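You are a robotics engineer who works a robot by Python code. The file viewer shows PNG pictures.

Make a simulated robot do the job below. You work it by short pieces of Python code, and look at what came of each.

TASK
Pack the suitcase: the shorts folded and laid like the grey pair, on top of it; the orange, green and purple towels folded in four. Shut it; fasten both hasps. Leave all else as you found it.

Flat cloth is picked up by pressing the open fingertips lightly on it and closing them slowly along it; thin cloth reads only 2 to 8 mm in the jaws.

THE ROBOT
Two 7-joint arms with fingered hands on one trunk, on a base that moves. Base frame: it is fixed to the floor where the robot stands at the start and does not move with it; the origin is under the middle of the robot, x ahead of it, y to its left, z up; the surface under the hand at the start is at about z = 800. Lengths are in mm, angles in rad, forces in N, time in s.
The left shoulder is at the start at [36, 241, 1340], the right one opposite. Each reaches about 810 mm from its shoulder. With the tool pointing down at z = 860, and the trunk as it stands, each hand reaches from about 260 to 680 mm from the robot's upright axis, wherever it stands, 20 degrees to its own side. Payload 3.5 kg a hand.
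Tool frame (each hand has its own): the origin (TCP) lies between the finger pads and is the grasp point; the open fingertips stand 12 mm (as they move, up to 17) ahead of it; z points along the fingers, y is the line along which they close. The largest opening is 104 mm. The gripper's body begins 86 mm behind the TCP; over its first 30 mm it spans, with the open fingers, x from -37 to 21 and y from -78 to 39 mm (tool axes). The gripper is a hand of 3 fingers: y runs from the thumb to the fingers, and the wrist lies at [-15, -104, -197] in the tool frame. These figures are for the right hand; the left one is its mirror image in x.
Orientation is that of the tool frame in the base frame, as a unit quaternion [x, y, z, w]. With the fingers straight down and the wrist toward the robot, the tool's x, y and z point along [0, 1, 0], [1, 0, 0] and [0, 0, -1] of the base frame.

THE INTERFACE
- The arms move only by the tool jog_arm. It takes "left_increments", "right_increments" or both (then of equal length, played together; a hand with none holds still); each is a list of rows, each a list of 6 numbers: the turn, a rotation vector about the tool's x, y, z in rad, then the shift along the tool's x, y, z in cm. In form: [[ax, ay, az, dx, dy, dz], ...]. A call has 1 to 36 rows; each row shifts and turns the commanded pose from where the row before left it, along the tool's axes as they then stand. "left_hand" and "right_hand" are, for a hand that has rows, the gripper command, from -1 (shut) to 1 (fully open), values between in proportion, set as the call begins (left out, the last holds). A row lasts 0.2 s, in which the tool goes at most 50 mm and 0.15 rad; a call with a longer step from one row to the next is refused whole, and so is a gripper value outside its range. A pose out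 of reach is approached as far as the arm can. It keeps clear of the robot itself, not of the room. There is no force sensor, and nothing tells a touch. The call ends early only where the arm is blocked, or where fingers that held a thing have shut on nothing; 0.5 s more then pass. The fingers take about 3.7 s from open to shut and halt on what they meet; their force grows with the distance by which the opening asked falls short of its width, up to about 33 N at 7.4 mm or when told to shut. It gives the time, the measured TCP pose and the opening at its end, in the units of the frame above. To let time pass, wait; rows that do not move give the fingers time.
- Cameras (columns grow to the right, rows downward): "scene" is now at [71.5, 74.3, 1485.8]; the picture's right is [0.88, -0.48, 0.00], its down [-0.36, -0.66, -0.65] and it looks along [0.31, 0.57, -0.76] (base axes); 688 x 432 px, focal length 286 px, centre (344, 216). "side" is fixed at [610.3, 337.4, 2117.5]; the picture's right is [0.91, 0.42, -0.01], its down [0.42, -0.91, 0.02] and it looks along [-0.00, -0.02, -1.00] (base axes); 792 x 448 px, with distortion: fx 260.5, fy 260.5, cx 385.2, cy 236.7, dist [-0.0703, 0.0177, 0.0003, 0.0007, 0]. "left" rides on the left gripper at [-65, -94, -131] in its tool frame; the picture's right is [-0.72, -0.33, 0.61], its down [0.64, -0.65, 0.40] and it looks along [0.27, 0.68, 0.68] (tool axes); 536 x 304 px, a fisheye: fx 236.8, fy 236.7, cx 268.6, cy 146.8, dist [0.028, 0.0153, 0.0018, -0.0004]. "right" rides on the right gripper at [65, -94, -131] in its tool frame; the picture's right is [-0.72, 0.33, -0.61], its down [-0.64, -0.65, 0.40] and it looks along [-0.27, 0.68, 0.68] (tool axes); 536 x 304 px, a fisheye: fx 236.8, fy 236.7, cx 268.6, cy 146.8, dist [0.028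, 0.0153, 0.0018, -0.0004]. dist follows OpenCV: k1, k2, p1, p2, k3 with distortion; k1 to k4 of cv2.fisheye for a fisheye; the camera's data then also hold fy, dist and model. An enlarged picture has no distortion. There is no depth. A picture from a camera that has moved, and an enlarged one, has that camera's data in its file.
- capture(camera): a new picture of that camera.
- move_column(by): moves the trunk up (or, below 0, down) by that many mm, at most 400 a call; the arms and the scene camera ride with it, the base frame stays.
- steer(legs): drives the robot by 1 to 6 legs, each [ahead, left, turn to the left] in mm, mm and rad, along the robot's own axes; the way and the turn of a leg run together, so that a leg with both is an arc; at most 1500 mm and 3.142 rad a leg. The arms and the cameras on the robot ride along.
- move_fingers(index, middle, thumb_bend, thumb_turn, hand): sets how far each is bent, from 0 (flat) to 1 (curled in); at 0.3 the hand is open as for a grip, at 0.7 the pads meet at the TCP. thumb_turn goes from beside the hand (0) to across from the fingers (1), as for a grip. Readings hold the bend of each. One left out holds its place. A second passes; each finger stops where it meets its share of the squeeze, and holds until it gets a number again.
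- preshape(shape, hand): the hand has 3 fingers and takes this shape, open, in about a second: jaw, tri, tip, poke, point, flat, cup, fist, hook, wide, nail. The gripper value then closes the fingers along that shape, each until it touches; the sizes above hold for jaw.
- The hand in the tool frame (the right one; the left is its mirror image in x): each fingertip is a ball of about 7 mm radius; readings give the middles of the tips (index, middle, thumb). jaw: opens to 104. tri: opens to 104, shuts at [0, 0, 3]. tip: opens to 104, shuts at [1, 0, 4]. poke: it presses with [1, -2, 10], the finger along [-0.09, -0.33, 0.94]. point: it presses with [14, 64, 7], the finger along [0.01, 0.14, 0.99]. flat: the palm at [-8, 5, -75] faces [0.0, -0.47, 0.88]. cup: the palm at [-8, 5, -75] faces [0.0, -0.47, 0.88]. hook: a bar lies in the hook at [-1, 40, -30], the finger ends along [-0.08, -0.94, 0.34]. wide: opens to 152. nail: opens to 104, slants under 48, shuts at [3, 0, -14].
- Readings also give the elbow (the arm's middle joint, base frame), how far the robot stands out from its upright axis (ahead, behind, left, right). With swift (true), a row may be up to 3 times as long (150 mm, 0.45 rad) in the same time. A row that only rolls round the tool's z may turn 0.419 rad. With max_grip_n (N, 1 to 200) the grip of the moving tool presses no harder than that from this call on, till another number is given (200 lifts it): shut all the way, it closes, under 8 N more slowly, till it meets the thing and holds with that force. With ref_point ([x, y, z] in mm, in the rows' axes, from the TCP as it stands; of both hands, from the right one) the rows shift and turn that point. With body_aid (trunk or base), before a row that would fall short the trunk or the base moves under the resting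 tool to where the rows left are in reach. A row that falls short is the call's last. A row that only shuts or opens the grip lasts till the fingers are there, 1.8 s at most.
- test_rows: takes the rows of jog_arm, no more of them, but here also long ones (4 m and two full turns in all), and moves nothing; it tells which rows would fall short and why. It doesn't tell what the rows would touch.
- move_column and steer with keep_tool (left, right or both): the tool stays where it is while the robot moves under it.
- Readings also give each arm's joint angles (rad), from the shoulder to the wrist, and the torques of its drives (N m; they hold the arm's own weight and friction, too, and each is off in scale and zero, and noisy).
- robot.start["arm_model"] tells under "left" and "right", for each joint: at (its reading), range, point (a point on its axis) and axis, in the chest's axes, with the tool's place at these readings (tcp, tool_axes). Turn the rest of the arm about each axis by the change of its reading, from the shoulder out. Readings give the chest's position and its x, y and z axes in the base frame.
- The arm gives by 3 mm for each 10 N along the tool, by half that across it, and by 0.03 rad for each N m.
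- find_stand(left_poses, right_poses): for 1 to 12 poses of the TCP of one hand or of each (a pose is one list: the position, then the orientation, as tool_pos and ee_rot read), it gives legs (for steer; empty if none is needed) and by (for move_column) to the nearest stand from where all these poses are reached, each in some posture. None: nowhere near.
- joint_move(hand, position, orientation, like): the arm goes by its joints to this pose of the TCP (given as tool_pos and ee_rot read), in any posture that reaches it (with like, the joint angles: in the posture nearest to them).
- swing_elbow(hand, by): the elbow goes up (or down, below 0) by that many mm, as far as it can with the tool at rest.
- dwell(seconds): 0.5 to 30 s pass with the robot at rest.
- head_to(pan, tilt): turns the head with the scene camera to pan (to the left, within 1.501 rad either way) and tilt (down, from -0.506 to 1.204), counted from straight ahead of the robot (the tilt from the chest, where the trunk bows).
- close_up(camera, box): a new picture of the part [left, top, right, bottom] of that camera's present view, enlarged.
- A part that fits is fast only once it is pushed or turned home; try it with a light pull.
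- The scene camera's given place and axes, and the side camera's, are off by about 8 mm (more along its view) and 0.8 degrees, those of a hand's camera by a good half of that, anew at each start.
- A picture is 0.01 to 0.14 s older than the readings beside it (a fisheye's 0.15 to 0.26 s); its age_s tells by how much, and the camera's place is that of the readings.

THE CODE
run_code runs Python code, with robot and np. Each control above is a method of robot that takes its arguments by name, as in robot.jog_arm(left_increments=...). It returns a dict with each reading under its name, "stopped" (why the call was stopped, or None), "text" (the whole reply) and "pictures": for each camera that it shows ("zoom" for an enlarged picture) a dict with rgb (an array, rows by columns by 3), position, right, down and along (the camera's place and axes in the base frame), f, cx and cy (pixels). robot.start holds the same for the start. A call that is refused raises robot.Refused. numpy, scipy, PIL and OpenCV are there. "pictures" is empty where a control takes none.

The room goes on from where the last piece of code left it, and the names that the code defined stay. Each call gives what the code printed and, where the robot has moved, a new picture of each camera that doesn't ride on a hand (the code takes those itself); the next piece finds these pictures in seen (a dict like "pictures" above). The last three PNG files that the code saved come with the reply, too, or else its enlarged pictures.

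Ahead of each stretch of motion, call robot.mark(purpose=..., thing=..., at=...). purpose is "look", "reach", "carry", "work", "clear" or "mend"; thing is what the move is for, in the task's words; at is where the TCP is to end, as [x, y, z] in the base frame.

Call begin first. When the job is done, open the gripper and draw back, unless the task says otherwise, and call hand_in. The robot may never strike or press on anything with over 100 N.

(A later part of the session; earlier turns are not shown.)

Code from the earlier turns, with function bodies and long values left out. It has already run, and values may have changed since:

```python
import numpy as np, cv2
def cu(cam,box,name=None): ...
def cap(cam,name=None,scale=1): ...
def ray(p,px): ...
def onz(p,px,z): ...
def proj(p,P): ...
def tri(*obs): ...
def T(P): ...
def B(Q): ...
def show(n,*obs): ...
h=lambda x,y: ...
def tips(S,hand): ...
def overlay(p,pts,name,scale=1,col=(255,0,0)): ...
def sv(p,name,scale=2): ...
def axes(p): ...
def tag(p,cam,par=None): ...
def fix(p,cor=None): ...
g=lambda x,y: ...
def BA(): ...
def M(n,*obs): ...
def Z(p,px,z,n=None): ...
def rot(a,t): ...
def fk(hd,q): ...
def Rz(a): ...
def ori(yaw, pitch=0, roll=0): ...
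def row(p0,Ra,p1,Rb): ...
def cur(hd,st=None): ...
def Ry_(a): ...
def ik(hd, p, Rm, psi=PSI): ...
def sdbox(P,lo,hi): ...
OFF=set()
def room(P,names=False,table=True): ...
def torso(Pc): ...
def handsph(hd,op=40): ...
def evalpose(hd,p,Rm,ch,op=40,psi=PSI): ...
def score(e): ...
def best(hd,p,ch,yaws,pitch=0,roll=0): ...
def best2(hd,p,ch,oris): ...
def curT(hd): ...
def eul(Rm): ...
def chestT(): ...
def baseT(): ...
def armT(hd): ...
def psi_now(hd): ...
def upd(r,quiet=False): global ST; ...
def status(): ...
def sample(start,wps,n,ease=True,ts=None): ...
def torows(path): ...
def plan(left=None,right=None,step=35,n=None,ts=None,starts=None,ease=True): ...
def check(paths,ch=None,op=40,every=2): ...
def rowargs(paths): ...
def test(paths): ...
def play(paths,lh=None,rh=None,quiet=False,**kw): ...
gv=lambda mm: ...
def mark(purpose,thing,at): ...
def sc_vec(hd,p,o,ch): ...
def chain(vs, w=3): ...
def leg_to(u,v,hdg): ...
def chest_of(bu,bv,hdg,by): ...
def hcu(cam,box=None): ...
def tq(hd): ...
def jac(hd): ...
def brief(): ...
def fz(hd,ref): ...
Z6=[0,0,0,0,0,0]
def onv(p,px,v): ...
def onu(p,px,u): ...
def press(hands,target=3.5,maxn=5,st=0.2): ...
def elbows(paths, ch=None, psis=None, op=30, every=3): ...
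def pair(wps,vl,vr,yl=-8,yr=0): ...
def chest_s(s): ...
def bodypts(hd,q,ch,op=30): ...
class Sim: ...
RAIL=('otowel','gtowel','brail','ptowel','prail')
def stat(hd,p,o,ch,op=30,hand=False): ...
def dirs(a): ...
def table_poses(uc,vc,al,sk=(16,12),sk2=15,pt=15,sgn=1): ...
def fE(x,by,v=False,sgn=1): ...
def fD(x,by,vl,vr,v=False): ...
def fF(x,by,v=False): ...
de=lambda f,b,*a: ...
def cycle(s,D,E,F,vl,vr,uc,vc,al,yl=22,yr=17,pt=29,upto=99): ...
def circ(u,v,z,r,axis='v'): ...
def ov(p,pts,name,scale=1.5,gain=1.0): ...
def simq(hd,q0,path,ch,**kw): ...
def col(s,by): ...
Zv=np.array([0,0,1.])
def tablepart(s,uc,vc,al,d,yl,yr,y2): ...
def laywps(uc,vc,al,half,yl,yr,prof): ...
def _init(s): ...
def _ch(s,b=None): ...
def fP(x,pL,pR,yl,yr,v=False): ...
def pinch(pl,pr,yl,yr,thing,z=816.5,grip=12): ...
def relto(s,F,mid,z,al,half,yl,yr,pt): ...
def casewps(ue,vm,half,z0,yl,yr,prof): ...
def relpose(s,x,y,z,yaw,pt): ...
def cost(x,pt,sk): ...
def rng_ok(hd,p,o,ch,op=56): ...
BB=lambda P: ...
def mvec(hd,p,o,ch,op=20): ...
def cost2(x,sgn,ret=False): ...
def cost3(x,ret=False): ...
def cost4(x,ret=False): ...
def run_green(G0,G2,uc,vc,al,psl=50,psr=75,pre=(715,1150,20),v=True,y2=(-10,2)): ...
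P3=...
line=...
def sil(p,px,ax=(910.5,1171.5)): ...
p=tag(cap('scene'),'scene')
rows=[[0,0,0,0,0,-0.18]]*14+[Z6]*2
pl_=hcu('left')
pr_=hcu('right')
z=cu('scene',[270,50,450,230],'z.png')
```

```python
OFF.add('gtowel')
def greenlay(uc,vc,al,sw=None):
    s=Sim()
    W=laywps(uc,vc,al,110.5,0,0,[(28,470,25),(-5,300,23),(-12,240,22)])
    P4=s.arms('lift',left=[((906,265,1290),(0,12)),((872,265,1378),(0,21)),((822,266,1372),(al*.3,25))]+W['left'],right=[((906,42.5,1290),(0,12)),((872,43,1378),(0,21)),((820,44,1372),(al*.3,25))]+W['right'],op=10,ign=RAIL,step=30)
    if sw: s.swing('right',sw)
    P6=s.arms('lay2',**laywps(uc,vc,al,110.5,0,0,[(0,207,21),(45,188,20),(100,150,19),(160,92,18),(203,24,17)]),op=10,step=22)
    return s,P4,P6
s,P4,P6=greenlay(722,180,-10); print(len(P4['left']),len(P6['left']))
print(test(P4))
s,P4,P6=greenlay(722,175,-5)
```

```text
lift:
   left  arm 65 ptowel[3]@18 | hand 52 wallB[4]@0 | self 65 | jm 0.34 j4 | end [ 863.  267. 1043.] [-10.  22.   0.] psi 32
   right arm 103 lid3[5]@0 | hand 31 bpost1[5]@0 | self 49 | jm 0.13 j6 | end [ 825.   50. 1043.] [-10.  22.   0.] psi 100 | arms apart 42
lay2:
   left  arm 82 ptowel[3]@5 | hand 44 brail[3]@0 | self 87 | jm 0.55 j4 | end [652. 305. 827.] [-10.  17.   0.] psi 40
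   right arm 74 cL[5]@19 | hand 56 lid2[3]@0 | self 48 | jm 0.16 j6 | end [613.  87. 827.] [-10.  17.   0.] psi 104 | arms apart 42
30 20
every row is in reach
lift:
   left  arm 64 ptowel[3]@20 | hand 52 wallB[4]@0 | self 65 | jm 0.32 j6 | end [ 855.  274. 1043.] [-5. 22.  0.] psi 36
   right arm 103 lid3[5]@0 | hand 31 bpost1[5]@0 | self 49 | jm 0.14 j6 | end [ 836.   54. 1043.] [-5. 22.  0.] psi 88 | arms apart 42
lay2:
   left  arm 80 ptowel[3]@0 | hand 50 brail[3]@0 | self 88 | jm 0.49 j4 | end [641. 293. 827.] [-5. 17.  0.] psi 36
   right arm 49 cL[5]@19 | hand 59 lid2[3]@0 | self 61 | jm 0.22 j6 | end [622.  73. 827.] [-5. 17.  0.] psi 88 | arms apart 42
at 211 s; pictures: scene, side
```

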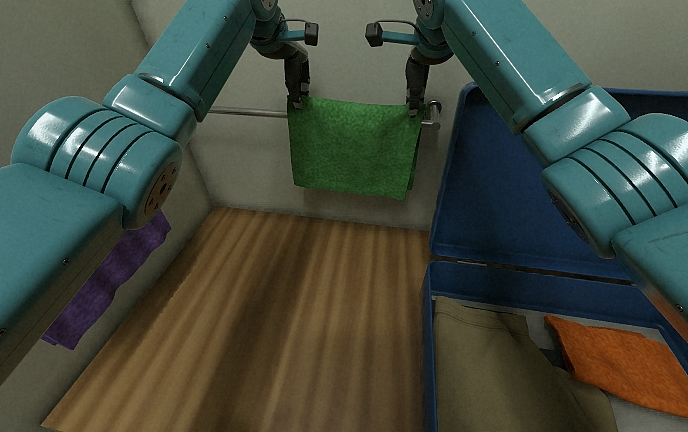

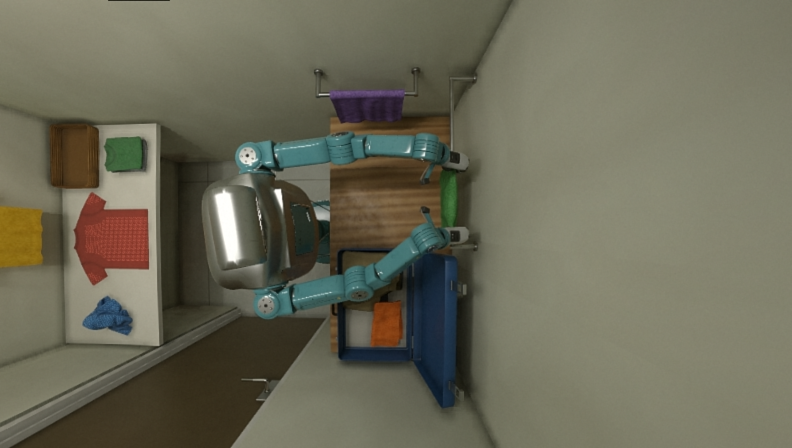

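```python
UC,VC,AL=714,180,-8
s,P4,P6=greenlay(UC,VC,AL)
mark('carry','green towel',P6['left'][-1][0])
play(P4,max_grip_n=11); brief()
pl_=hcu('left'); pr_=hcu('right'); sv(pl_,'l.png',1.5); sv(pr_,'r.png',1.5)
z=cu('scene',[250,130,460,300],'z.png')
```

```text
lift:
   left  arm 59 ptowel[3]@19 | hand 52 wallB[4]@0 | self 65 | jm 0.33 j6 | end [ 852.  272. 1043.] [-8. 22.  0.] psi 32
   right arm 103 lid3[5]@0 | hand 31 bpost1[5]@0 | self 49 | jm 0.13 j6 | end [ 821.   53. 1043.] [-8. 22.  0.] psi 100 | arms apart 42
lay2:
   left  arm 79 ptowel[3]@0 | hand 52 brail[3]@0 | self 89 | jm 0.50 j4 | end [639. 302. 827.] [-8. 17.  0.] psi 40
   right arm 67 cL[5]@19 | hand 60 lid2[3]@0 | self 50 | jm 0.16 j6 | end [608.  83. 827.] [-8. 17.  0.] psi 100 | arms apart 42
t 217.2 base [215.8  42.    7. ] chest [ 245.6   47.7 1261.2] pitch 0.088
  left [ 852.1  271.3 1043.9] [-7.7 22.1 -0.4] op 8.0 elb [ 446.9  409.7 1078. ] psi 40.0 q [0.89, 0.37, -0.57, 1.55, 0.42, -1.06, 0.34]
  right [ 821.3   53.5 1043.3] [-8.2 22.1  0.3] op 8.5 elb [ 587.3 -211.3 1186.2] psi 88.0 q [1.4, 0.29, -1.48, 1.62, 0.29, -1.6, 1.56]
  err left [-0.1 -0.8  0.9]
  err right [-0.2  0.1  0.3]
left [ 852.1  271.3 1043.9] [-7.7 22.1 -0.4] op 8.0 [[-6.7, 12.3, 3.7], [11.2, 11.2, 4.1], [-1.2, -7.0, 1.0]] [10.25, 0.28, 3.64, 5.72, -0.27, 0.69, 0.06]
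right [ 821.3   53.5 1043.3] [-8.2 22.1  0.3] op 8.5 [[6.1, 10.2, 3.5], [-11.2, 12.5, 2.4], [-0.2, -7.3, 0.9]] [14.89, 1.03, 7.37, 2.28, -1.07, 0.0, 0.18]
l.png (304, 536, 3) 236.8
r.png (304, 536, 3) 236.8
at 218 s; pictures: scene, side, l.png, r.png, z.png
```

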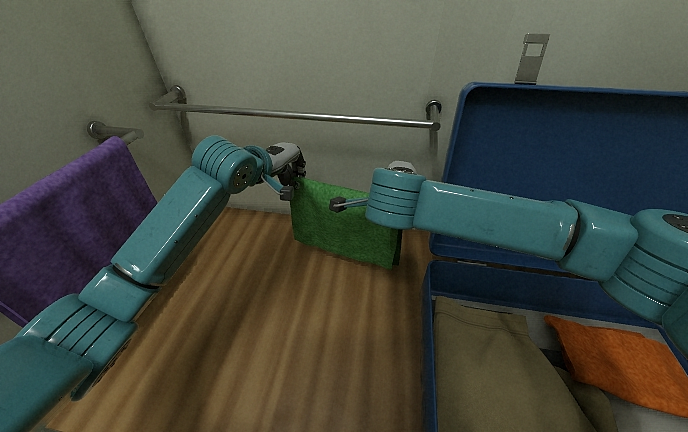

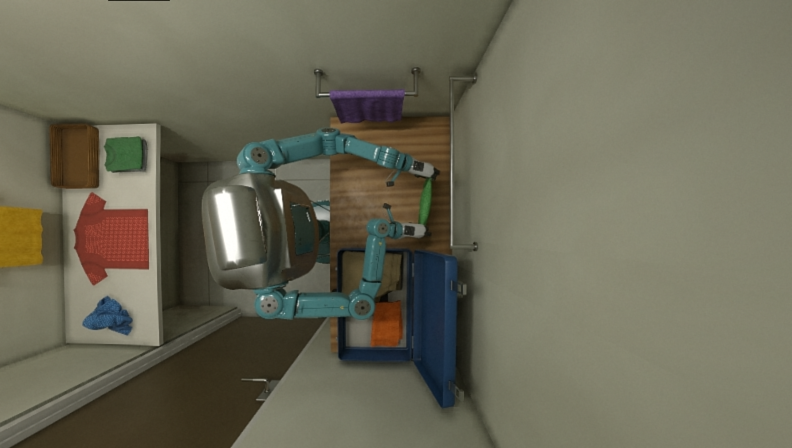

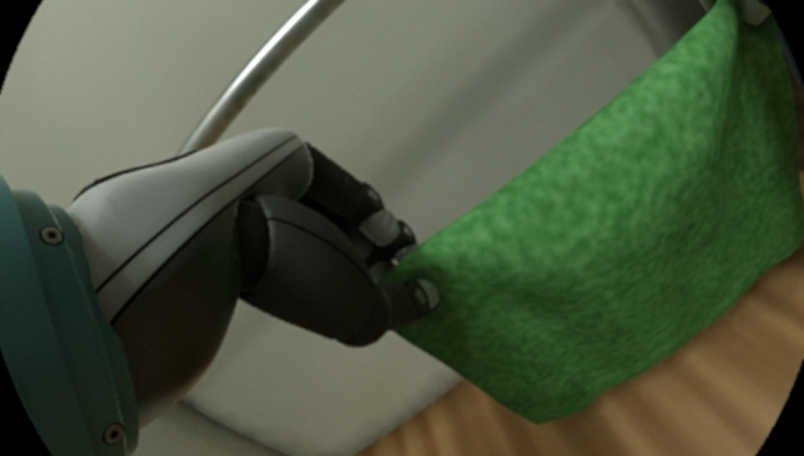

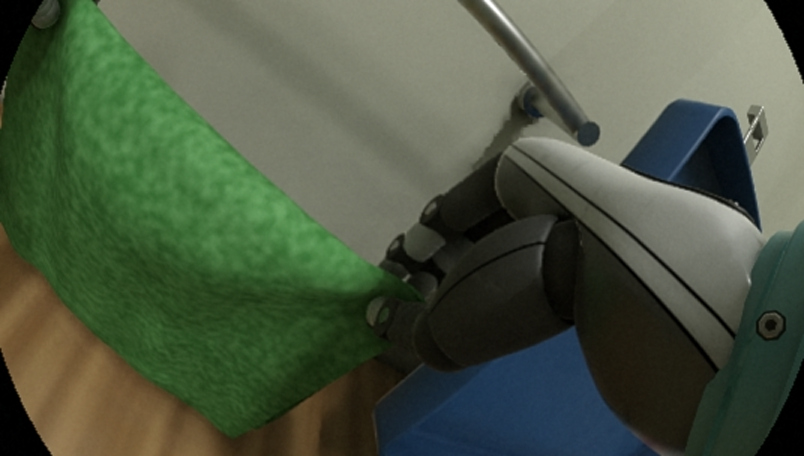

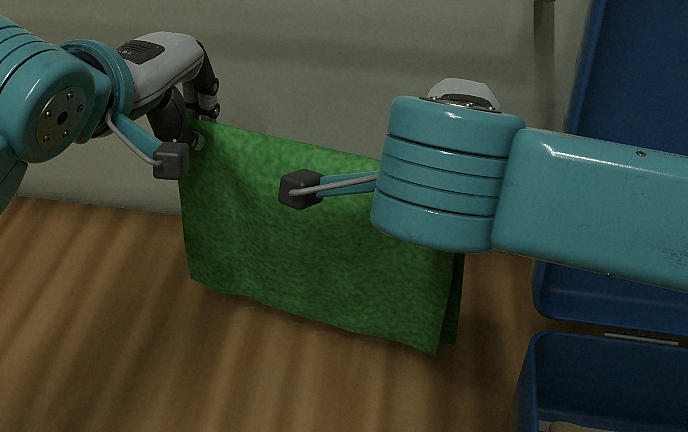

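```python
s=Sim()
P6=s.arms('lay2',**laywps(UC,VC,AL,110.5,0,0,[(-36,222,21),(-28,203,20),(22,190,20),(66,180,19),(117,146,19),(174,90,18),(216,24,17)]),op=10,step=20)
print(len(P6['left']),test(P6))
if s.worst>20:
    play(P6); brief()
a=tag(cu('side',[355,160,445,250],'s1.png'),'side')
pl_=hcu('left'); pr_=hcu('right'); sv(pl_,'l.png',1.5); sv(pr_,'r.png',1.5)
```

```text
lay2:
   left  arm 63 ptowel[3]@0 | hand 45 brail[3]@2 | self 93 | jm 0.46 j4 | end [626. 304. 827.] [-8. 17.  0.] psi 48
   right arm 78 cL[5]@26 | hand 56 lid2[3]@4 | self 38 | jm 0.13 j6 | end [596.  85. 827.] [-8. 17.  0.] psi 108 | arms apart 42
27 every row is in reach
t 223.5 base [215.8  42.    7. ] chest [ 245.7   47.8 1260.8] pitch 0.088
  left [626.6 304.  826.7] [-7.8 16.9  0.2] op 7.8 elb [ 220.9  459.3 1009. ] psi 48.00000000000001 q [0.0, 0.65, -0.48, 1.99, 0.07, -0.72, 0.56]
  right [596.2  85.  827.5] [-7.7 17.3 -0.2] op 8.5 elb [ 511.4 -169.6 1048.6] psi 84.0 q [0.92, 0.12, -1.84, 1.74, -0.07, -1.86, 2.0]
  err left [ 0.2  0.1 -0.3]
  err right [ 0.6 -0.1  0.5]
left [626.6 304.  826.7] [-7.8 16.9  0.2] op 7.8 [[-5.7, 10.9, 4.2], [11.2, 11.2, 4.1], [-1.4, -6.5, 2.1]] [4.54, 4.32, 2.88, 6.24, -0.25, 0.61, 0.01]
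right [596.2  85.  827.5] [-7.7 17.3 -0.2] op 8.5 [[6.1, 10.2, 3.5], [-11.2, 12.5, 2.4], [-0.2, -7.3, 0.9]] [9.15, -1.95, 5.34, 4.28, -0.76, -0.22, 0.06]
l.png (304, 536, 3) 236.8
r.png (304, 536, 3) 236.8
at 224 s; pictures: scene, side, s1.png, l.png, r.png
```

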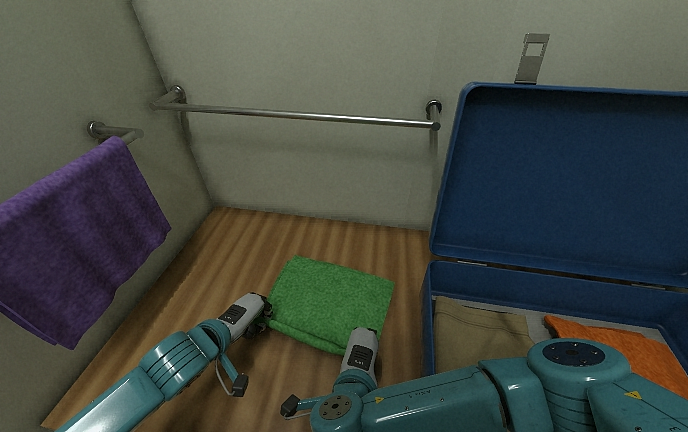

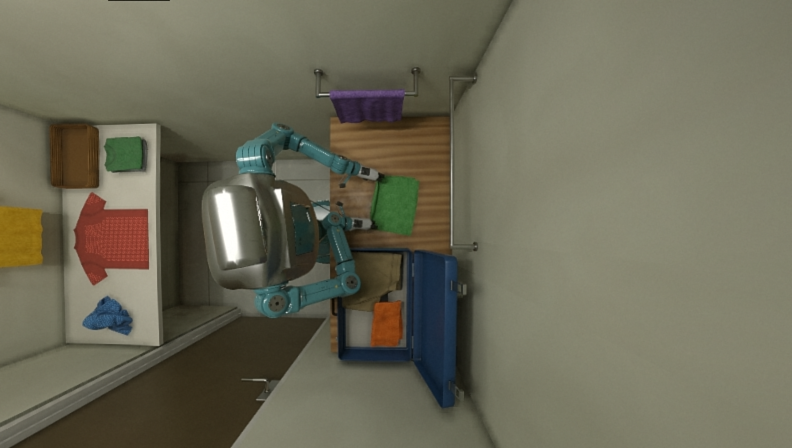

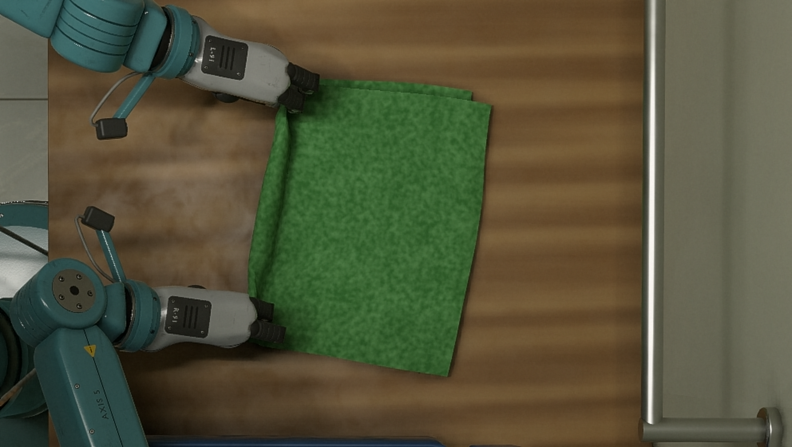

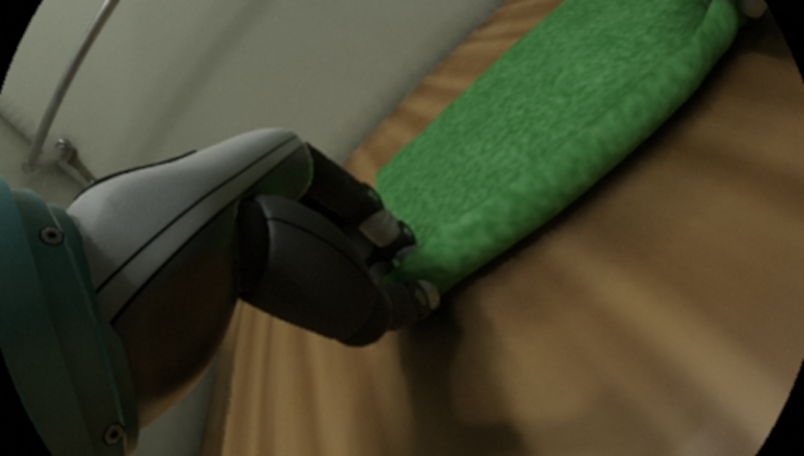

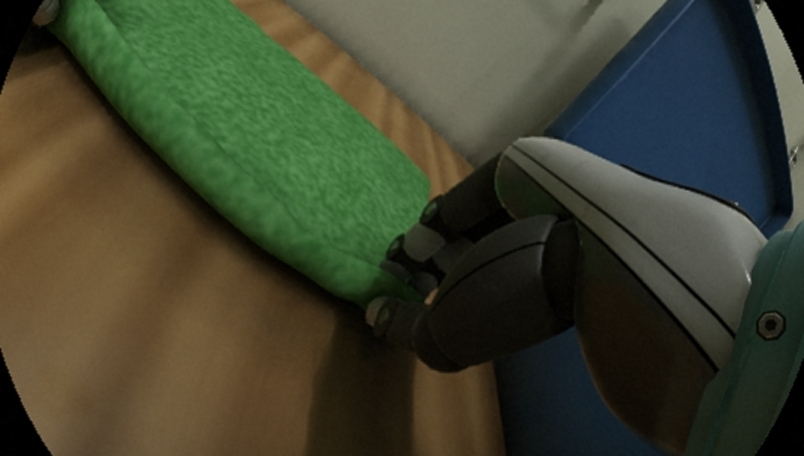

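```python
a_,b_=dirs(AL); cl=curT('left')[0]; cr=curT('right')[0]
mark('clear','green towel',cl+Zv*60-a_*22)
play(plan(left=[(cl-a_*3+Zv*1,(AL,16)),(cl-a_*20+Zv*12,(AL,13))],right=[(cr-a_*3+Zv*1,(AL,16)),(cr-a_*20+Zv*12,(AL,13))],n=6,ease=False),lh=gv(30),rh=gv(30),quiet=True)
play(plan(left=[(cl-a_*22+Zv*40,(AL+3,11)),(cl-a_*12+Zv*75-b_*10,(AL+14,7))],right=[(cr-a_*20+Zv*40,(AL+4,11)),(cr+a_*15+Zv*75-b_*10,(AL+18,8))]),lh=gv(66),rh=gv(66))
a=tag(cu('side',[355,160,445,250],'s1.png'),'side')
p=tag(cap('scene'),'scene'); z=tag(cu('scene',[250,245,420,375],'z.png'),'scene',p)
```

```text
t 227.2 base [215.8  42.    7. ] chest [ 245.7   47.6 1260.8] pitch 0.088
  left [613.4 295.6 902. ] [5.7 6.8 0.1] op 63.7 elb [ 263.   444.5 1000.5] psi 40.0 q [0.16, 0.57, -0.48, 2.25, 0.09, -1.38, 0.69]
  right [610.3  72.5 902.2] [10.2  7.4  0.1] op 63.8 elb [ 553.4 -236.  1109.1] psi 88.0 q [1.14, 0.35, -1.72, 2.09, 0.21, -1.65, 1.7]
  err left [ 0.1 -0.2  0.3]
  err right [ 0.6 -0.5 -0.3]
at 227 s; pictures: scene, side, s1.png, z.png
```

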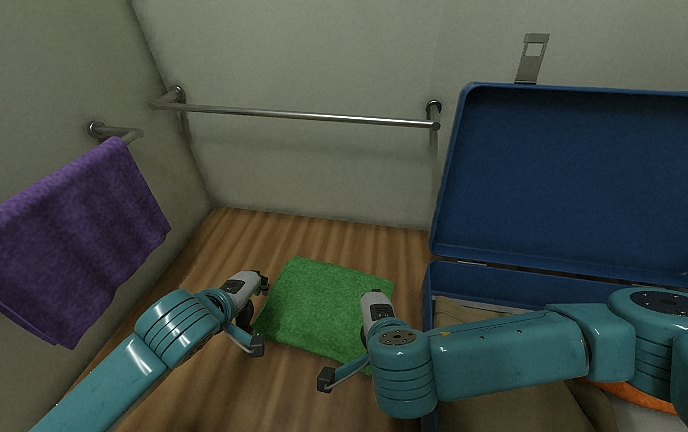

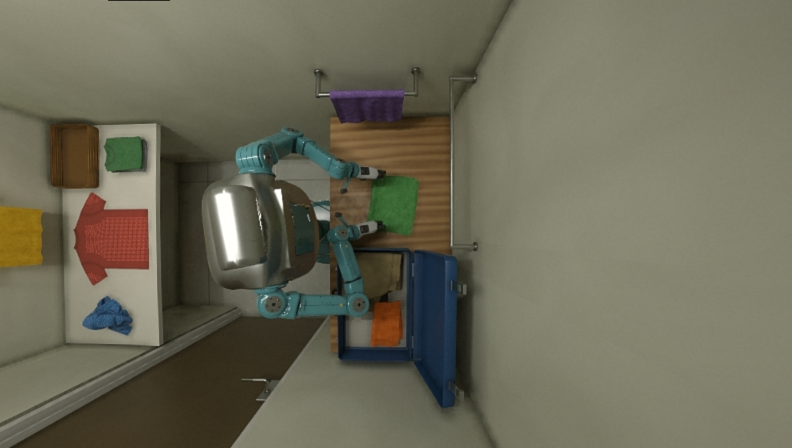

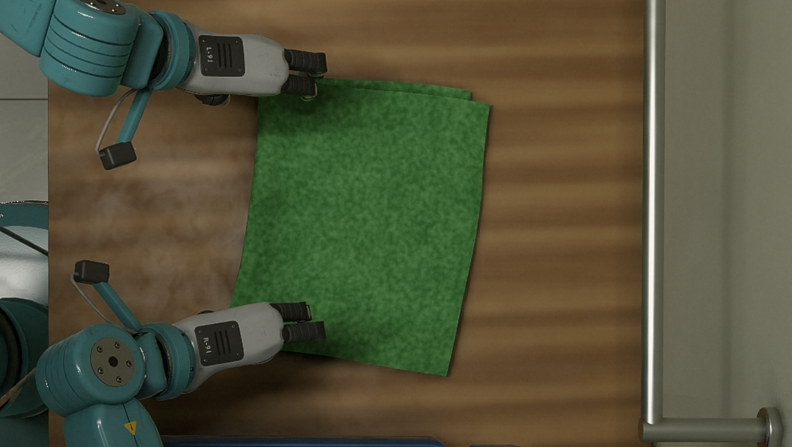

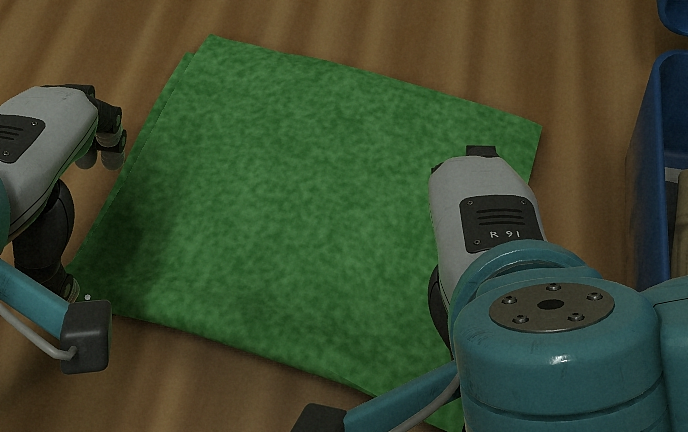

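```python
TL=Z(a,(491,105),808,'top far left'); BL=Z(a,(472,91),804,'bottom far left'); TR=Z(a,(447,376),807,'top far right')
Ln=Z(a,(326,79),804,'bottom left near'); Lt=Z(a,(326,89),808,'top left near'); Rn=Z(a,(295,352),807,'right near')
F1=Z(a,(258,100),808,'fold l'); F2=Z(a,(248,212),808,'fold m'); F3=Z(a,(231,303),808,'fold r'); Hm=Z(a,(476,245),808,'hem m')
for n,px in (('TL',(211,35)),('BL',(187,53)),('TR',(542,126))): Z(z,px,807,'scene '+n)
```

```text
top far left [834.  301.6 808. ]
bottom far left [815.2 316.5 804. ]
top far right [790.8  27.8 807. ]
bottom left near [667.3 328.9 804. ]
top left near [667.4 318.  808. ]
right near [636.3  51.9 807. ]
fold l [598.5 307.1 808. ]
fold m [588.4 193.9 808. ]
fold r [571.2 101.6 808. ]
hem m [819.5 160.5 808. ]
scene TL [834.  302.1 807. ]
scene BL [812.4 315.5 807. ]
scene TR [792.3  28.2 807. ]
at 227 s; pictures: none, as the robot has not moved
```

```python
pl=np.array([613,197,0.]); pr=np.array([777,176,0.]); YL,YR=74,86
def reg(G2,v=True):
    s=Sim(); s.v=v
    s.base('turn',G2,66)
    cl=s.pose('left')[0]; cr=s.pose('right')[0]
    P8=s.arms('over',left=[(pl+[-35,25,885],(YL-15,0)),(pl+Zv*850,(YL,0))],right=[(pr+[-10,-8,885],(YR-12,0)),(pr+Zv*850,(YR,0))],op=66)
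    s.arms('down',left=[(pl+Zv*817,(YL,0))],right=[(pr+Zv*817,(YR,0))],op=66)
    return s,P8
for G2 in ((215,-30,28),(220,-70,34),(205,-40,35)):
    print(G2); s,P8=reg(G2)
```

```text
(215, -30, 28)
turn:
   left  arm 130 wallL[3]@0 | hand 146 ptowel[4]@14 | self 119 | jm 0.27 j4 | end [495. 349. 902.] [27.  7.  0.] psi 40
   right arm 125 lid1[3]@14 | hand 85 cL[7]@0 | self 70 | jm 0.35 j6 | end [572. 140. 902.] [31.  8.  0.] psi 88 | arms apart 57
over:
   left  arm 141 cL[6]@10 | hand 113 cL[9]@10 | self -4 | jm 0.13 j6 | end [613. 197. 850.] [74.  0. -0.] psi 36
   right arm 38 lid1[5]@10 | hand 91 lid1[0]@8 | self 70 | jm 0.35 j6 | end [777. 176. 850.] [86.  0.  0.] psi 92 | arms apart 9
down:
   left  arm 120 cL[6]@1 | hand 99 cL[9]@1 | self 0 | jm 0.12 j6 | end [613. 197. 817.] [74.  0. -0.] psi 44
   right arm 31 lid1[5]@1 | hand 96 lid1[0]@1 | self 84 | jm 0.46 j4 | end [777. 176. 817.] [86.  0.  0.] psi 88 | arms apart 9
(220, -70, 34)
turn:
   left  arm 130 wallL[3]@0 | hand 157 ptowel[4]@14 | self 119 | jm 0.27 j4 | end [459. 336. 902.] [33.  7.  0.] psi 40
   right arm 109 lid1[3]@14 | hand 85 cL[7]@0 | self 70 | jm 0.35 j6 | end [558. 137. 902.] [37.  8.  0.] psi 88 | arms apart 57
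over:
   left  arm 141 cL[6]@11 | hand 113 cL[9]@11 | self 5 | jm 0.19 j6 | end [613. 197. 850.] [74.  0. -0.] psi 44
   right arm 32 lid1[5]@11 | hand 91 lid1[0]@8 | self 70 | jm 0.35 j6 | end [777. 176. 850.] [86.  0.  0.] psi 92 | arms apart 9
down:
   left  arm 120 cL[6]@1 | hand 99 cL[9]@1 | self 8 | jm 0.19 j6 | end [613. 197. 817.] [74.  0. -0.] psi 52
   right arm 23 lid1[5]@1 | hand 96 lid1[0]@1 | self 93 | jm 0.51 j4 | end [777. 176. 817.] [86.  0.  0.] psi 88 | arms apart 9
(205, -40, 35)
turn:
   left  arm 130 wallL[3]@0 | hand 123 ptowel[4]@14 | self 119 | jm 0.27 j4 | end [437. 371. 902.] [34.  7.  0.] psi 40
   right arm 121 lid1[3]@14 | hand 85 cL[7]@0 | self 70 | jm 0.35 j6 | end [539. 172. 902.] [38.  8.  0.] psi 88 | arms apart 57
over:
   left  arm 141 cL[6]@12 | hand 113 cL[9]@12 | self 0 | jm 0.19 j6 | end [613. 197. 850.] [74.  0. -0.] psi 56
   right arm 34 lid1[5]@12 | hand 90 lid1[0]@10 | self 70 | jm 0.35 j6 | end [777. 176. 850.] [86.  0.  0.] psi 92 | arms apart 9
down:
   left  arm 120 cL[6]@1 | hand 99 cL[9]@1 | self 1 | jm 0.21 j2 | end [613. 197. 817.] [74.  0. -0.] psi 64
   right arm 24 lid1[5]@1 | hand 96 lid1[0]@1 | self 110 | jm 0.61 j4 | end [777. 176. 817.] [86.  0.  0.] psi 92 | arms apart 9
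at 227 s; pictures: none, as the robot has not moved
```

```python
def cost5(x,ret=False):
    ch=chest_of(*x,-80)
    m={'left':np.minimum(mvec('left',pl+Zv*817,(YL,0),ch,66),mvec('left',pl+Zv*950,(YL,8),ch,66)),'right':np.minimum(mvec('right',pr+Zv*817,(YR,0),ch,66),mvec('right',pr+Zv*950,(YR,8),ch,66))}
    if ret: return {k:v.round() for k,v in m.items()}
    return -min(m['left'][4:7].max(),m['right'][4:10].max(),50)+0.03*np.hypot(x[0]-216,x[1]-42)+0.1*x[2]
x=de(cost5,[(130,243),(-220,40),(15,55)]); print(x.round(),cost5(x,True))
s,P8=reg(tuple(x.round()))
for G2 in ((200,-100,30),(190,-110,35),(215,-130,35)):
    print(G2,cost5(G2,True)); s,P8=reg(G2)
```

```text
[ 220. -170.   43.] {'left': array([-45., -29., -12.,   4.,  14.,  24.,  32.,  33.,  38.,  47.,  50.,
        49.,  47.,  41.,  30.]), 'right': array([ 35.,  35.,  35.,  33.,  31.,  30.,  26.,  22.,  19.,  18.,  18.,
        20.,  24.,  20., -53.])}
turn:
   left  arm 130 wallL[3]@0 | hand 186 ptowel[0]@0 | self 119 | jm 0.27 j4 | end [393. 269. 902.] [42.  7.  0.] psi 40
   right arm 101 lid1[3]@14 | hand 73 cL[7]@14 | self 70 | jm 0.35 j6 | end [521.  87. 902.] [46.  8.  0.] psi 88 | arms apart 57
over:
   left  arm 141 cL[6]@13 | hand 113 cL[9]@13 | self 6 | jm 0.24 j2 | end [613. 197. 850.] [74.  0.  0.] psi 44
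   right arm 34 lid1[5]@13 | hand 73 cL[7]@0 | self 70 | jm 0.33 j4 | end [777. 176. 850.] [86.  0.  0.] psi 84 | arms apart 9
down:
   left  arm 120 cL[6]@1 | hand 99 cL[9]@1 | self 7 | jm 0.24 j2 | end [613. 197. 817.] [74.  0.  0.] psi 48
   right arm 34 lid1[5]@0 | hand 96 lid1[0]@1 | self 61 | jm -0.00 j4 | end [777. 176. 817.] [86.  0.  0.] psi 76 | arms apart 9
(200, -100, 30) {'left': array([-41., -23.,  -5.,   8.,  -4., -11., -13., -11.,  -4.,   6.,  21.,
        39.,  58.,  62.,  37.]), 'right': array([-108., -108., -108., -108., -108., -108., -108., -108., -108.,
       -108., -108., -108., -108., -108., -108.])}
turn:
   left  arm 130 wallL[3]@0 | hand 186 ptowel[0]@0 | self 119 | jm 0.27 j4 | end [467. 289. 902.] [29.  7.  0.] psi 40
   right arm 125 cL[6]@14 | hand 77 cL[7]@14 | self 70 | jm 0.35 j6 | end [551.  82. 902.] [33.  8.  0.] psi 88 | arms apart 57
   !! right short 12.686009421322371
over:
   left  arm 141 cL[6]@12 | hand 113 cL[9]@12 | self 8 | jm 0.25 j6 | end [613. 197. 850.] [74.  0. -0.] psi 36
   right arm 60 lid1[5]@11 | hand 77 cL[7]@0 | self 58 | jm 0.16 j4 | end [775. 174. 862.] [83.  0.  0.] psi 80 | arms apart 3
   !! right short 45.41385148945721
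down:
   left  arm 120 cL[6]@2 | hand 99 cL[9]@2 | self 11 | jm 0.25 j6 | end [613. 197. 817.] [74.  0. -0.] psi 40
   right arm 60 lid1[5]@0 | hand 94 lid1[0]@0 | self 58 | jm 0.16 j4 | end [775. 174. 862.] [83.  0.  0.] psi 80 | arms apart 3
(190, -110, 35) {'left': array([-48., -31., -15.,   2.,  14.,  10.,   8.,   9.,  15.,  24.,  37.,
        50.,  48.,  42.,  30.]), 'right': array([-108., -108., -108., -108., -108., -108., -108., -108., -108.,
       -108., -108., -108., -108., -108., -108.])}
turn:
   left  arm 130 wallL[3]@0 | hand 186 ptowel[0]@1 | self 119 | jm 0.27 j4 | end [422. 301. 902.] [34.  7.  0.] psi 40
   right arm 128 cL[6]@14 | hand 85 cL[7]@0 | self 70 | jm 0.35 j6 | end [524. 102. 902.] [38.  8.  0.] psi 88 | arms apart 57
over:
   left  arm 141 cL[6]@13 | hand 113 cL[9]@13 | self 5 | jm 0.24 j2 | end [613. 197. 850.] [74.  0. -0.] psi 44
   right arm 54 lid1[5]@12 | hand 91 lid1[0]@9 | self 55 | jm -0.07 j4 | end [777. 176. 850.] [86.  0.  0.] psi 76 | arms apart 9
   !! right short 32.85258585884508
down:
   left  arm 120 cL[6]@1 | hand 99 cL[9]@1 | self 7 | jm 0.25 j2 | end [613. 197. 817.] [74.  0. -0.] psi 52
   right arm 60 lid1[5]@0 | hand 96 lid1[0]@0 | self 55 | jm -0.08 j4 | end [777. 176. 850.] [86.  0.  0.] psi 76 | arms apart 9
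(215, -130, 35) {'left': array([-41., -23.,  -5.,  12.,   9.,   2.,  -0.,   1.,   8.,  18.,  32.,
        48.,  65.,  60.,  37.]), 'right': array([-108., -108., -108., -108., -108., -108., -108., -108., -108.,
       -108., -108., -108., -108., -108., -108.])}
turn:
   left  arm 130 wallL[3]@0 | hand 186 ptowel[0]@0 | self 119 | jm 0.27 j4 | end [447. 281. 902.] [34.  7.  0.] psi 40
   right arm 112 lid1[3]@14 | hand 73 cL[7]@14 | self 70 | jm 0.35 j6 | end [549.  82. 902.] [38.  8.  0.] psi 88 | arms apart 57
over:
   left  arm 141 cL[6]@12 | hand 113 cL[9]@12 | self 8 | jm 0.27 j4 | end [613. 197. 850.] [74.  0. -0.] psi 36
   right arm 45 lid1[5]@12 | hand 73 cL[7]@0 | self 62 | jm 0.17 j4 | end [777. 176. 850.] [86.  0.  0.] psi 80 | arms apart 9
   !! right short 32.85942593422437
down:
   left  arm 120 cL[6]@1 | hand 99 cL[9]@1 | self 10 | jm 0.31 j6 | end [613. 197. 817.] [74.  0. -0.] psi 40
   right arm 45 lid1[5]@0 | hand 96 lid1[0]@0 | self 62 | jm 0.16 j4 | end [777. 176. 850.] [86.  0.  0.] psi 80 | arms apart 9
at 227 s; pictures: none, as the robot has not moved
```

```python
G2=(212,-72,38)
s,P8=reg(G2)
mark('reach','green towel',pl+Zv*817)
upd(robot.steer(legs=[leg_to(*G2)]))
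s=Sim()
P8=s.arms('over',left=[(pl+[-35,25,885],(YL-12,0)),(pl+Zv*850,(YL,0))],right=[(pr+[-14,-6,885],(YR-10,0)),(pr+Zv*850,(YR,0))],op=66)
Pd=plan(left=[(pl+[-35,25,885],(YL-12,0)),(pl+Zv*850,(YL,0)),(pl+Zv*815,(YL,0))],right=[(pr+[-14,-6,885],(YR-10,0)),(pr+Zv*850,(YR,0)),(pr+Zv*815,(YR,0))])
print(test(Pd))
```

```text
turn:
   left  arm 130 wallL[3]@0 | hand 143 ptowel[4]@13 | self 119 | jm 0.27 j4 | end [422. 350. 902.] [37.  7.  0.] psi 40
   right arm 112 lid1[3]@14 | hand 85 cL[7]@0 | self 70 | jm 0.35 j6 | end [534. 158. 902.] [41.  8.  0.] psi 88 | arms apart 57
over:
   left  arm 141 cL[6]@12 | hand 113 cL[9]@12 | self 1 | jm 0.22 j2 | end [613. 197. 850.] [74.  0. -0.] psi 52
   right arm 31 lid2[5]@12 | hand 91 lid1[0]@10 | self 70 | jm 0.35 j6 | end [777. 176. 850.] [86.  0.  0.] psi 92 | arms apart 9
down:
   left  arm 120 cL[6]@1 | hand 99 cL[9]@1 | self 3 | jm 0.22 j2 | end [613. 197. 817.] [74.  0. -0.] psi 59
   right arm 20 lid1[5]@1 | hand 96 lid1[0]@1 | self 109 | jm 0.60 j4 | end [777. 176. 817.] [86.  0.  0.] psi 92 | arms apart 9
t 229.2 base [212.5 -70.1  38.3] chest [ 236.2  -49.5 1260.7] pitch 0.088
  left [420.2 353.8 901.7] [37.3  6.8  0. ] op 63.7 elb [  43.5  297.7 1000.2] psi 40.0 q [0.16, 0.57, -0.48, 2.25, 0.09, -1.38, 0.69]
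  right [534.3 161.9 901.8] [41.7  7.5  0.1] op 63.8 elb [ 646.6 -130.9 1109. ] psi 88.0 q [1.14, 0.35, -1.72, 2.09, 0.21, -1.65, 1.7]
over:
   left  arm 141 cL[6]@11 | hand 113 cL[9]@11 | self 0 | jm 0.21 j2 | end [613. 197. 850.] [74.  0. -0.] psi 52
   right arm 29 lid2[5]@11 | hand 93 lid1[0]@9 | self 70 | jm 0.35 j6 | end [777. 176. 850.] [86.  0.  0.] psi 92 | arms apart 9
every row is in reach
at 229 s; pictures: scene, side
```

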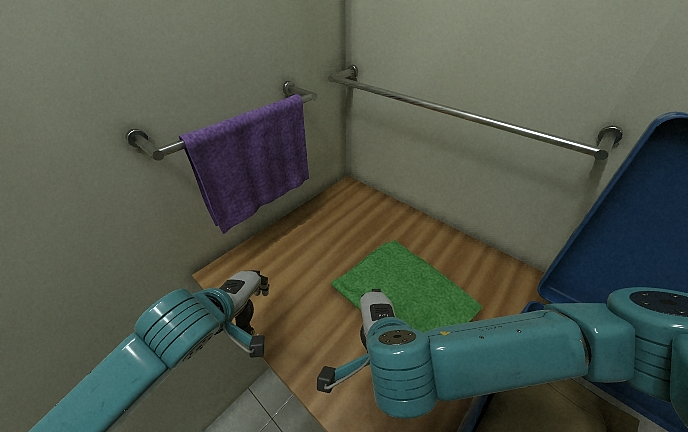

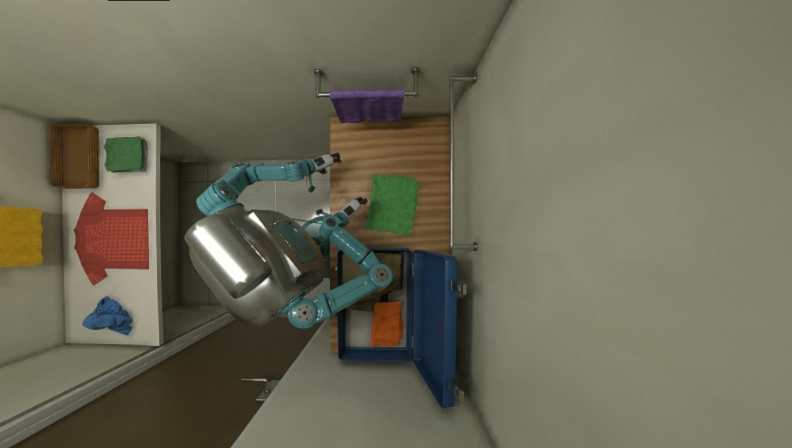

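```python
play(P8)
a=tag(cu('side',[355,160,445,250],'s0.png'),'side')
s=Sim(); s.arms('down',left=[(pl+Zv*817,(YL,0))],right=[(pr+Zv*817,(YR,0))],op=66)
if s.worst>12:
    pinch(pl[:2],pr[:2],YL,YR,'green towel')
    pl_=hcu('left'); pr_=hcu('right'); sv(pl_,'l.png',1.5); sv(pr_,'r.png',1.5)
```

```text
t 231.8 base [212.4 -70.4  38.3] chest [ 236.1  -50.4 1260.5] pitch 0.088
  left [612.4 196.  850.9] [74.1 -0.1 -0.1] op 63.7 elb [ 305.7  193.3 1038.2] psi 44.0 q [0.74, -0.23, -1.04, 1.18, -0.2, -1.74, 1.58]
  right [776.  175.3 849.8] [86.1  0.1  0.3] op 63.8 elb [ 682.1 -160.8 1166.6] psi 100.0 q [1.34, 0.51, -1.76, 1.06, 1.78, -0.52, -0.44]
  err left [-0.6 -1.   0.9]
  err right [-1.  -0.7 -0.2]
down:
   left  arm 120 cL[6]@1 | hand 99 cL[9]@1 | self 0 | jm 0.21 j2 | end [613. 197. 817.] [74.  0. -0.] psi 56
   right arm 19 lid1[5]@1 | hand 96 lid1[0]@0 | self 113 | jm 0.64 j4 | end [777. 176. 817.] [86.  0.  0.] psi 96 | arms apart 9
[(array([613.5, 196.1, 818.1]), 4.2), (array([777.5, 176.4, 817.5]), 2.7)]
left [613.5 196.7 819.3] [73.5  0.4  0.1] op 2.9 [[-6.6, 3.7, 4.4], [10.8, 6.1, 3.9], [-0.9, -17.1, 3.2]] [6.61, -5.51, 1.96, 3.04, 0.11, -0.19, -0.1]
right [775.8 177.3 818.4] [86.   0.1  0.3] op 1.0 [[6.2, 3.8, 3.7], [-11.3, 5.2, 3.8], [0.1, -16.3, 3.6]] [14.02, 2.84, 4.69, -0.42, -0.35, 0.55, -0.04]
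l.png (304, 536, 3) 236.8
r.png (304, 536, 3) 236.8
at 239 s; pictures: scene, side, s0.png, l.png, r.png
```

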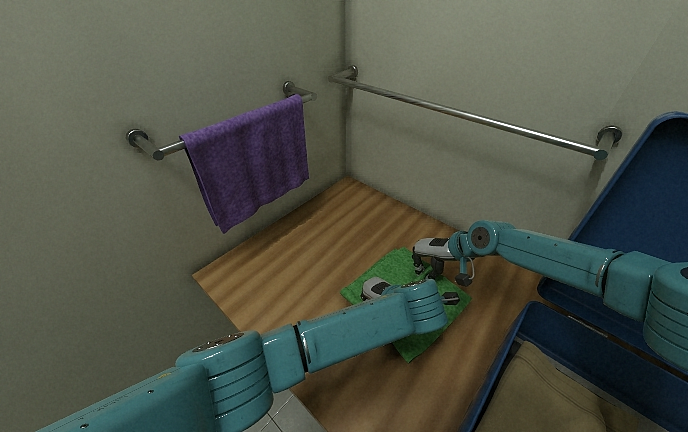

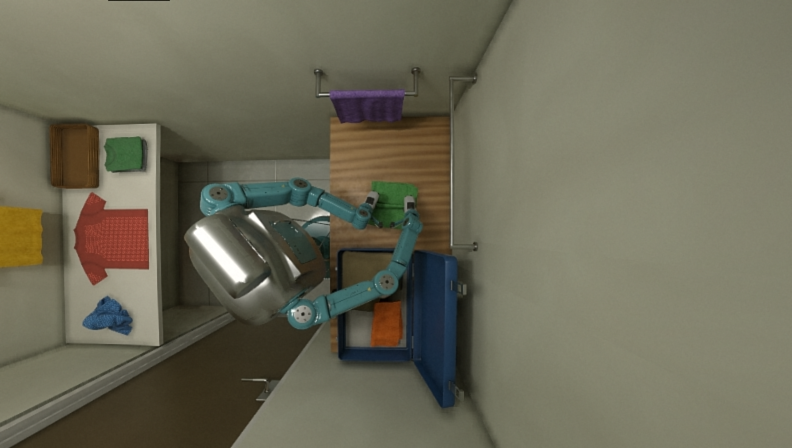

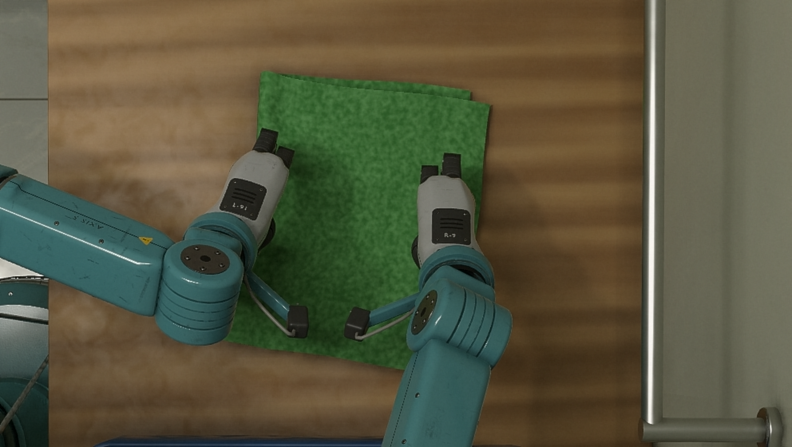

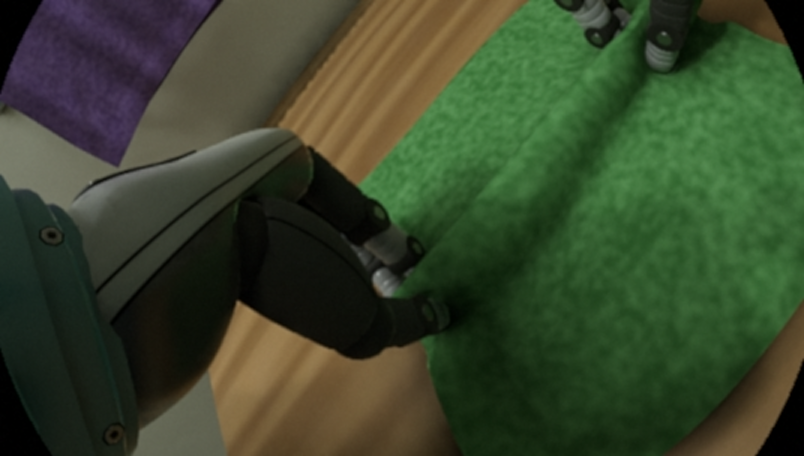

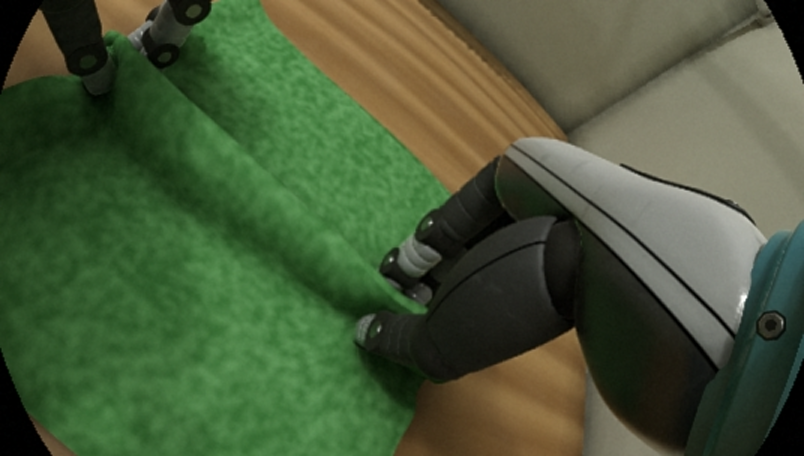

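```python
F=(200,-18,-31)
s=Sim()
cl=curT('left')[0]; cr=curT('right')[0]
PL=s.arms('lift',left=[(cl+Zv*60,(YL,3)),(cl+Zv*150+[-2,6,0],(YL-4,12)),relpose(s,500,5,1075,18,28)],right=[(cr+Zv*60,(YR,3)),(cr+Zv*150+[-2,6,0],(YR-4,12)),relpose(s,590,-133,1075,30,28)],op=10,step=26)
s.swing('right',36)
s.base('turn',F,10)
s.arms('in',**casewps(770,-407,82,825,-18,-10,[(45,215,22),(0,138,17)]),op=10)
s.arms('lay',**casewps(770,-407,82,825,-18,-10,[(18,113,16),(70,98,15),(105,66,14),(136,27,14)]),op=10)
print(test(PL))
```

```text
lift:
   left  arm 120 cL[6]@0 | hand 98 cL[9]@0 | self 3 | jm 0.12 j6 | end [ 602.  244. 1075.] [56. 28. -0.] psi 128
   right arm 21 lid1[5]@0 | hand 79 lid2[0]@8 | self 112 | jm 0.63 j4 | end [ 758.  191. 1075.] [68. 28.  0.] psi 84 | arms apart 8
swing right dz -153.7109270931129
turn:
   left  arm 179 lid3[3]@14 | hand 99 lid1[5]@8 | self 55 | jm 0.18 j6 | end [ 631. -271. 1075.] [-13.  28.  -0.] psi 128
   right arm 20 doorh[3]@14 | hand -7 lid2[4]@5 | self 111 | jm 0.65 j4 | end [ 637. -436. 1075.] [-1. 28.  0.] psi 36 | arms apart 22
in:
   left  arm 146 lid1[6]@7 | hand -1 lid1[4]@7 | self 55 | jm 0.18 j6 | end [ 770. -325.  963.] [-18.  17.  -0.] psi 119
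   right arm 20 doorh[3]@0 | hand 0 lid1[4]@7 | self 67 | jm 0.46 j4 | end [ 770. -489.  963.] [-10.  17.   0.] psi 32 | arms apart 14
lay:
   left  arm 66 cF[6]@7 | hand -1 lid1[4]@0 | self 33 | jm 0.25 j2 | end [ 634. -325.  852.] [-18.  14.  -0.] psi 119
   right arm 54 wallR[6]@7 | hand 0 lid1[4]@0 | self 67 | jm 0.46 j4 | end [ 634. -489.  852.] [-10.  14.   0.] psi 36 | arms apart 13
every row is in reach
at 239 s; pictures: scene, side
```

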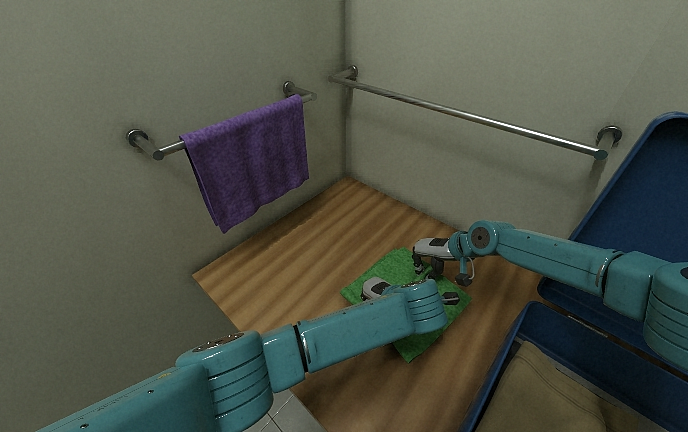

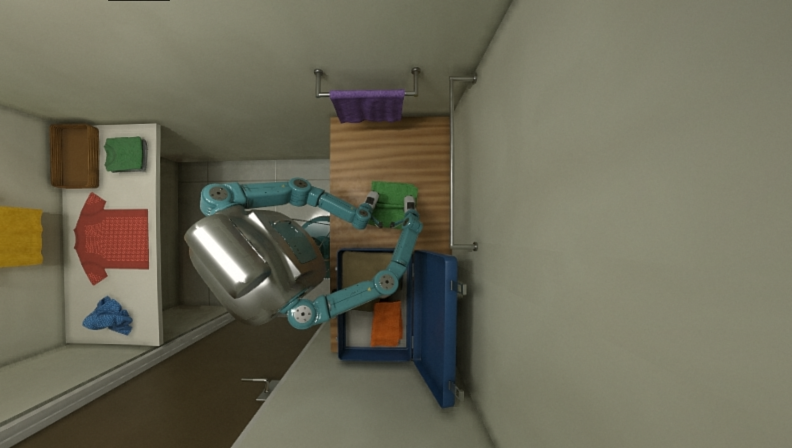

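```python
F=(196,-18,-31)
s=Sim()
PL=s.arms('lift',left=[(cl+Zv*60,(YL,3)),(cl+Zv*145+[0,6,0],(YL-4,11)),relpose(s,520,45,1068,8,28)],right=[(cr+Zv*60,(YR,3)),(cr+Zv*145+[-4,4,0],(YR-4,11)),relpose(s,556,-115,1068,17,28)],op=10,step=26)
print([round(np.linalg.norm(l[0]-r[0])) for l,r in zip(PL['left'],PL['right'])])
s.swing('right',40)
s.base('turn',F,10)
P=s.arms('in',**casewps(770,-407,82,825,-18,-10,[(55,212,22),(0,138,17)]),op=10)
print([round(np.linalg.norm(l[0]-r[0])) for l,r in zip(P['left'],P['right'])])
s.arms('lay',**casewps(770,-407,82,825,-18,-10,[(18,113,16),(70,98,15),(105,66,14),(136,27,14)]),op=10)
print(test(PL))
```

```text
lift:
   left  arm 120 cL[6]@0 | hand 98 cL[9]@0 | self 3 | jm 0.12 j6 | end [ 593.  288. 1068.] [46. 28. -0.] psi 119
   right arm 21 lid1[5]@0 | hand 82 lid2[0]@7 | self 112 | jm 0.44 j4 | end [ 720.  184. 1068.] [55. 28.  0.] psi 88 | arms apart 5
[164, 164, 164, 163, 163, 163, 162, 160, 159, 157, 156, 155, 156, 158, 161, 164]
swing right dz -154.9888370154581
turn:
   left  arm 152 prail[3]@2 | hand 79 lid1[5]@9 | self 93 | jm 0.33 j6 | end [ 665. -247. 1068.] [-23.  28.  -0.] psi 119
   right arm 40 doorh[3]@13 | hand 31 lid2[5]@5 | self 102 | jm 0.44 j4 | end [ 613. -403. 1068.] [-14.  28.   0.] psi 40 | arms apart 10
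in:
   left  arm 146 lid1[6]@9 | hand -1 lid1[4]@9 | self 65 | jm 0.33 j6 | end [ 770. -325.  963.] [-18.  17.  -0.] psi 112
   right arm 21 doorh[3]@3 | hand 0 lid1[4]@9 | self 70 | jm 0.42 j4 | end [ 770. -489.  963.] [-10.  17.   0.] psi 40 | arms apart 4
[164, 162, 160, 159, 160, 164, 164, 164, 164, 164]
lay:
   left  arm 66 cF[6]@7 | hand -1 lid1[4]@0 | self 36 | jm 0.29 j2 | end [ 634. -325.  852.] [-18.  14.  -0.] psi 112
   right arm 38 doorh[3]@5 | hand 0 lid1[4]@0 | self 70 | jm 0.42 j4 | end [ 634. -489.  852.] [-10.  14.   0.] psi 44 | arms apart 13
every row is in reach
at 239 s; pictures: scene, side
```

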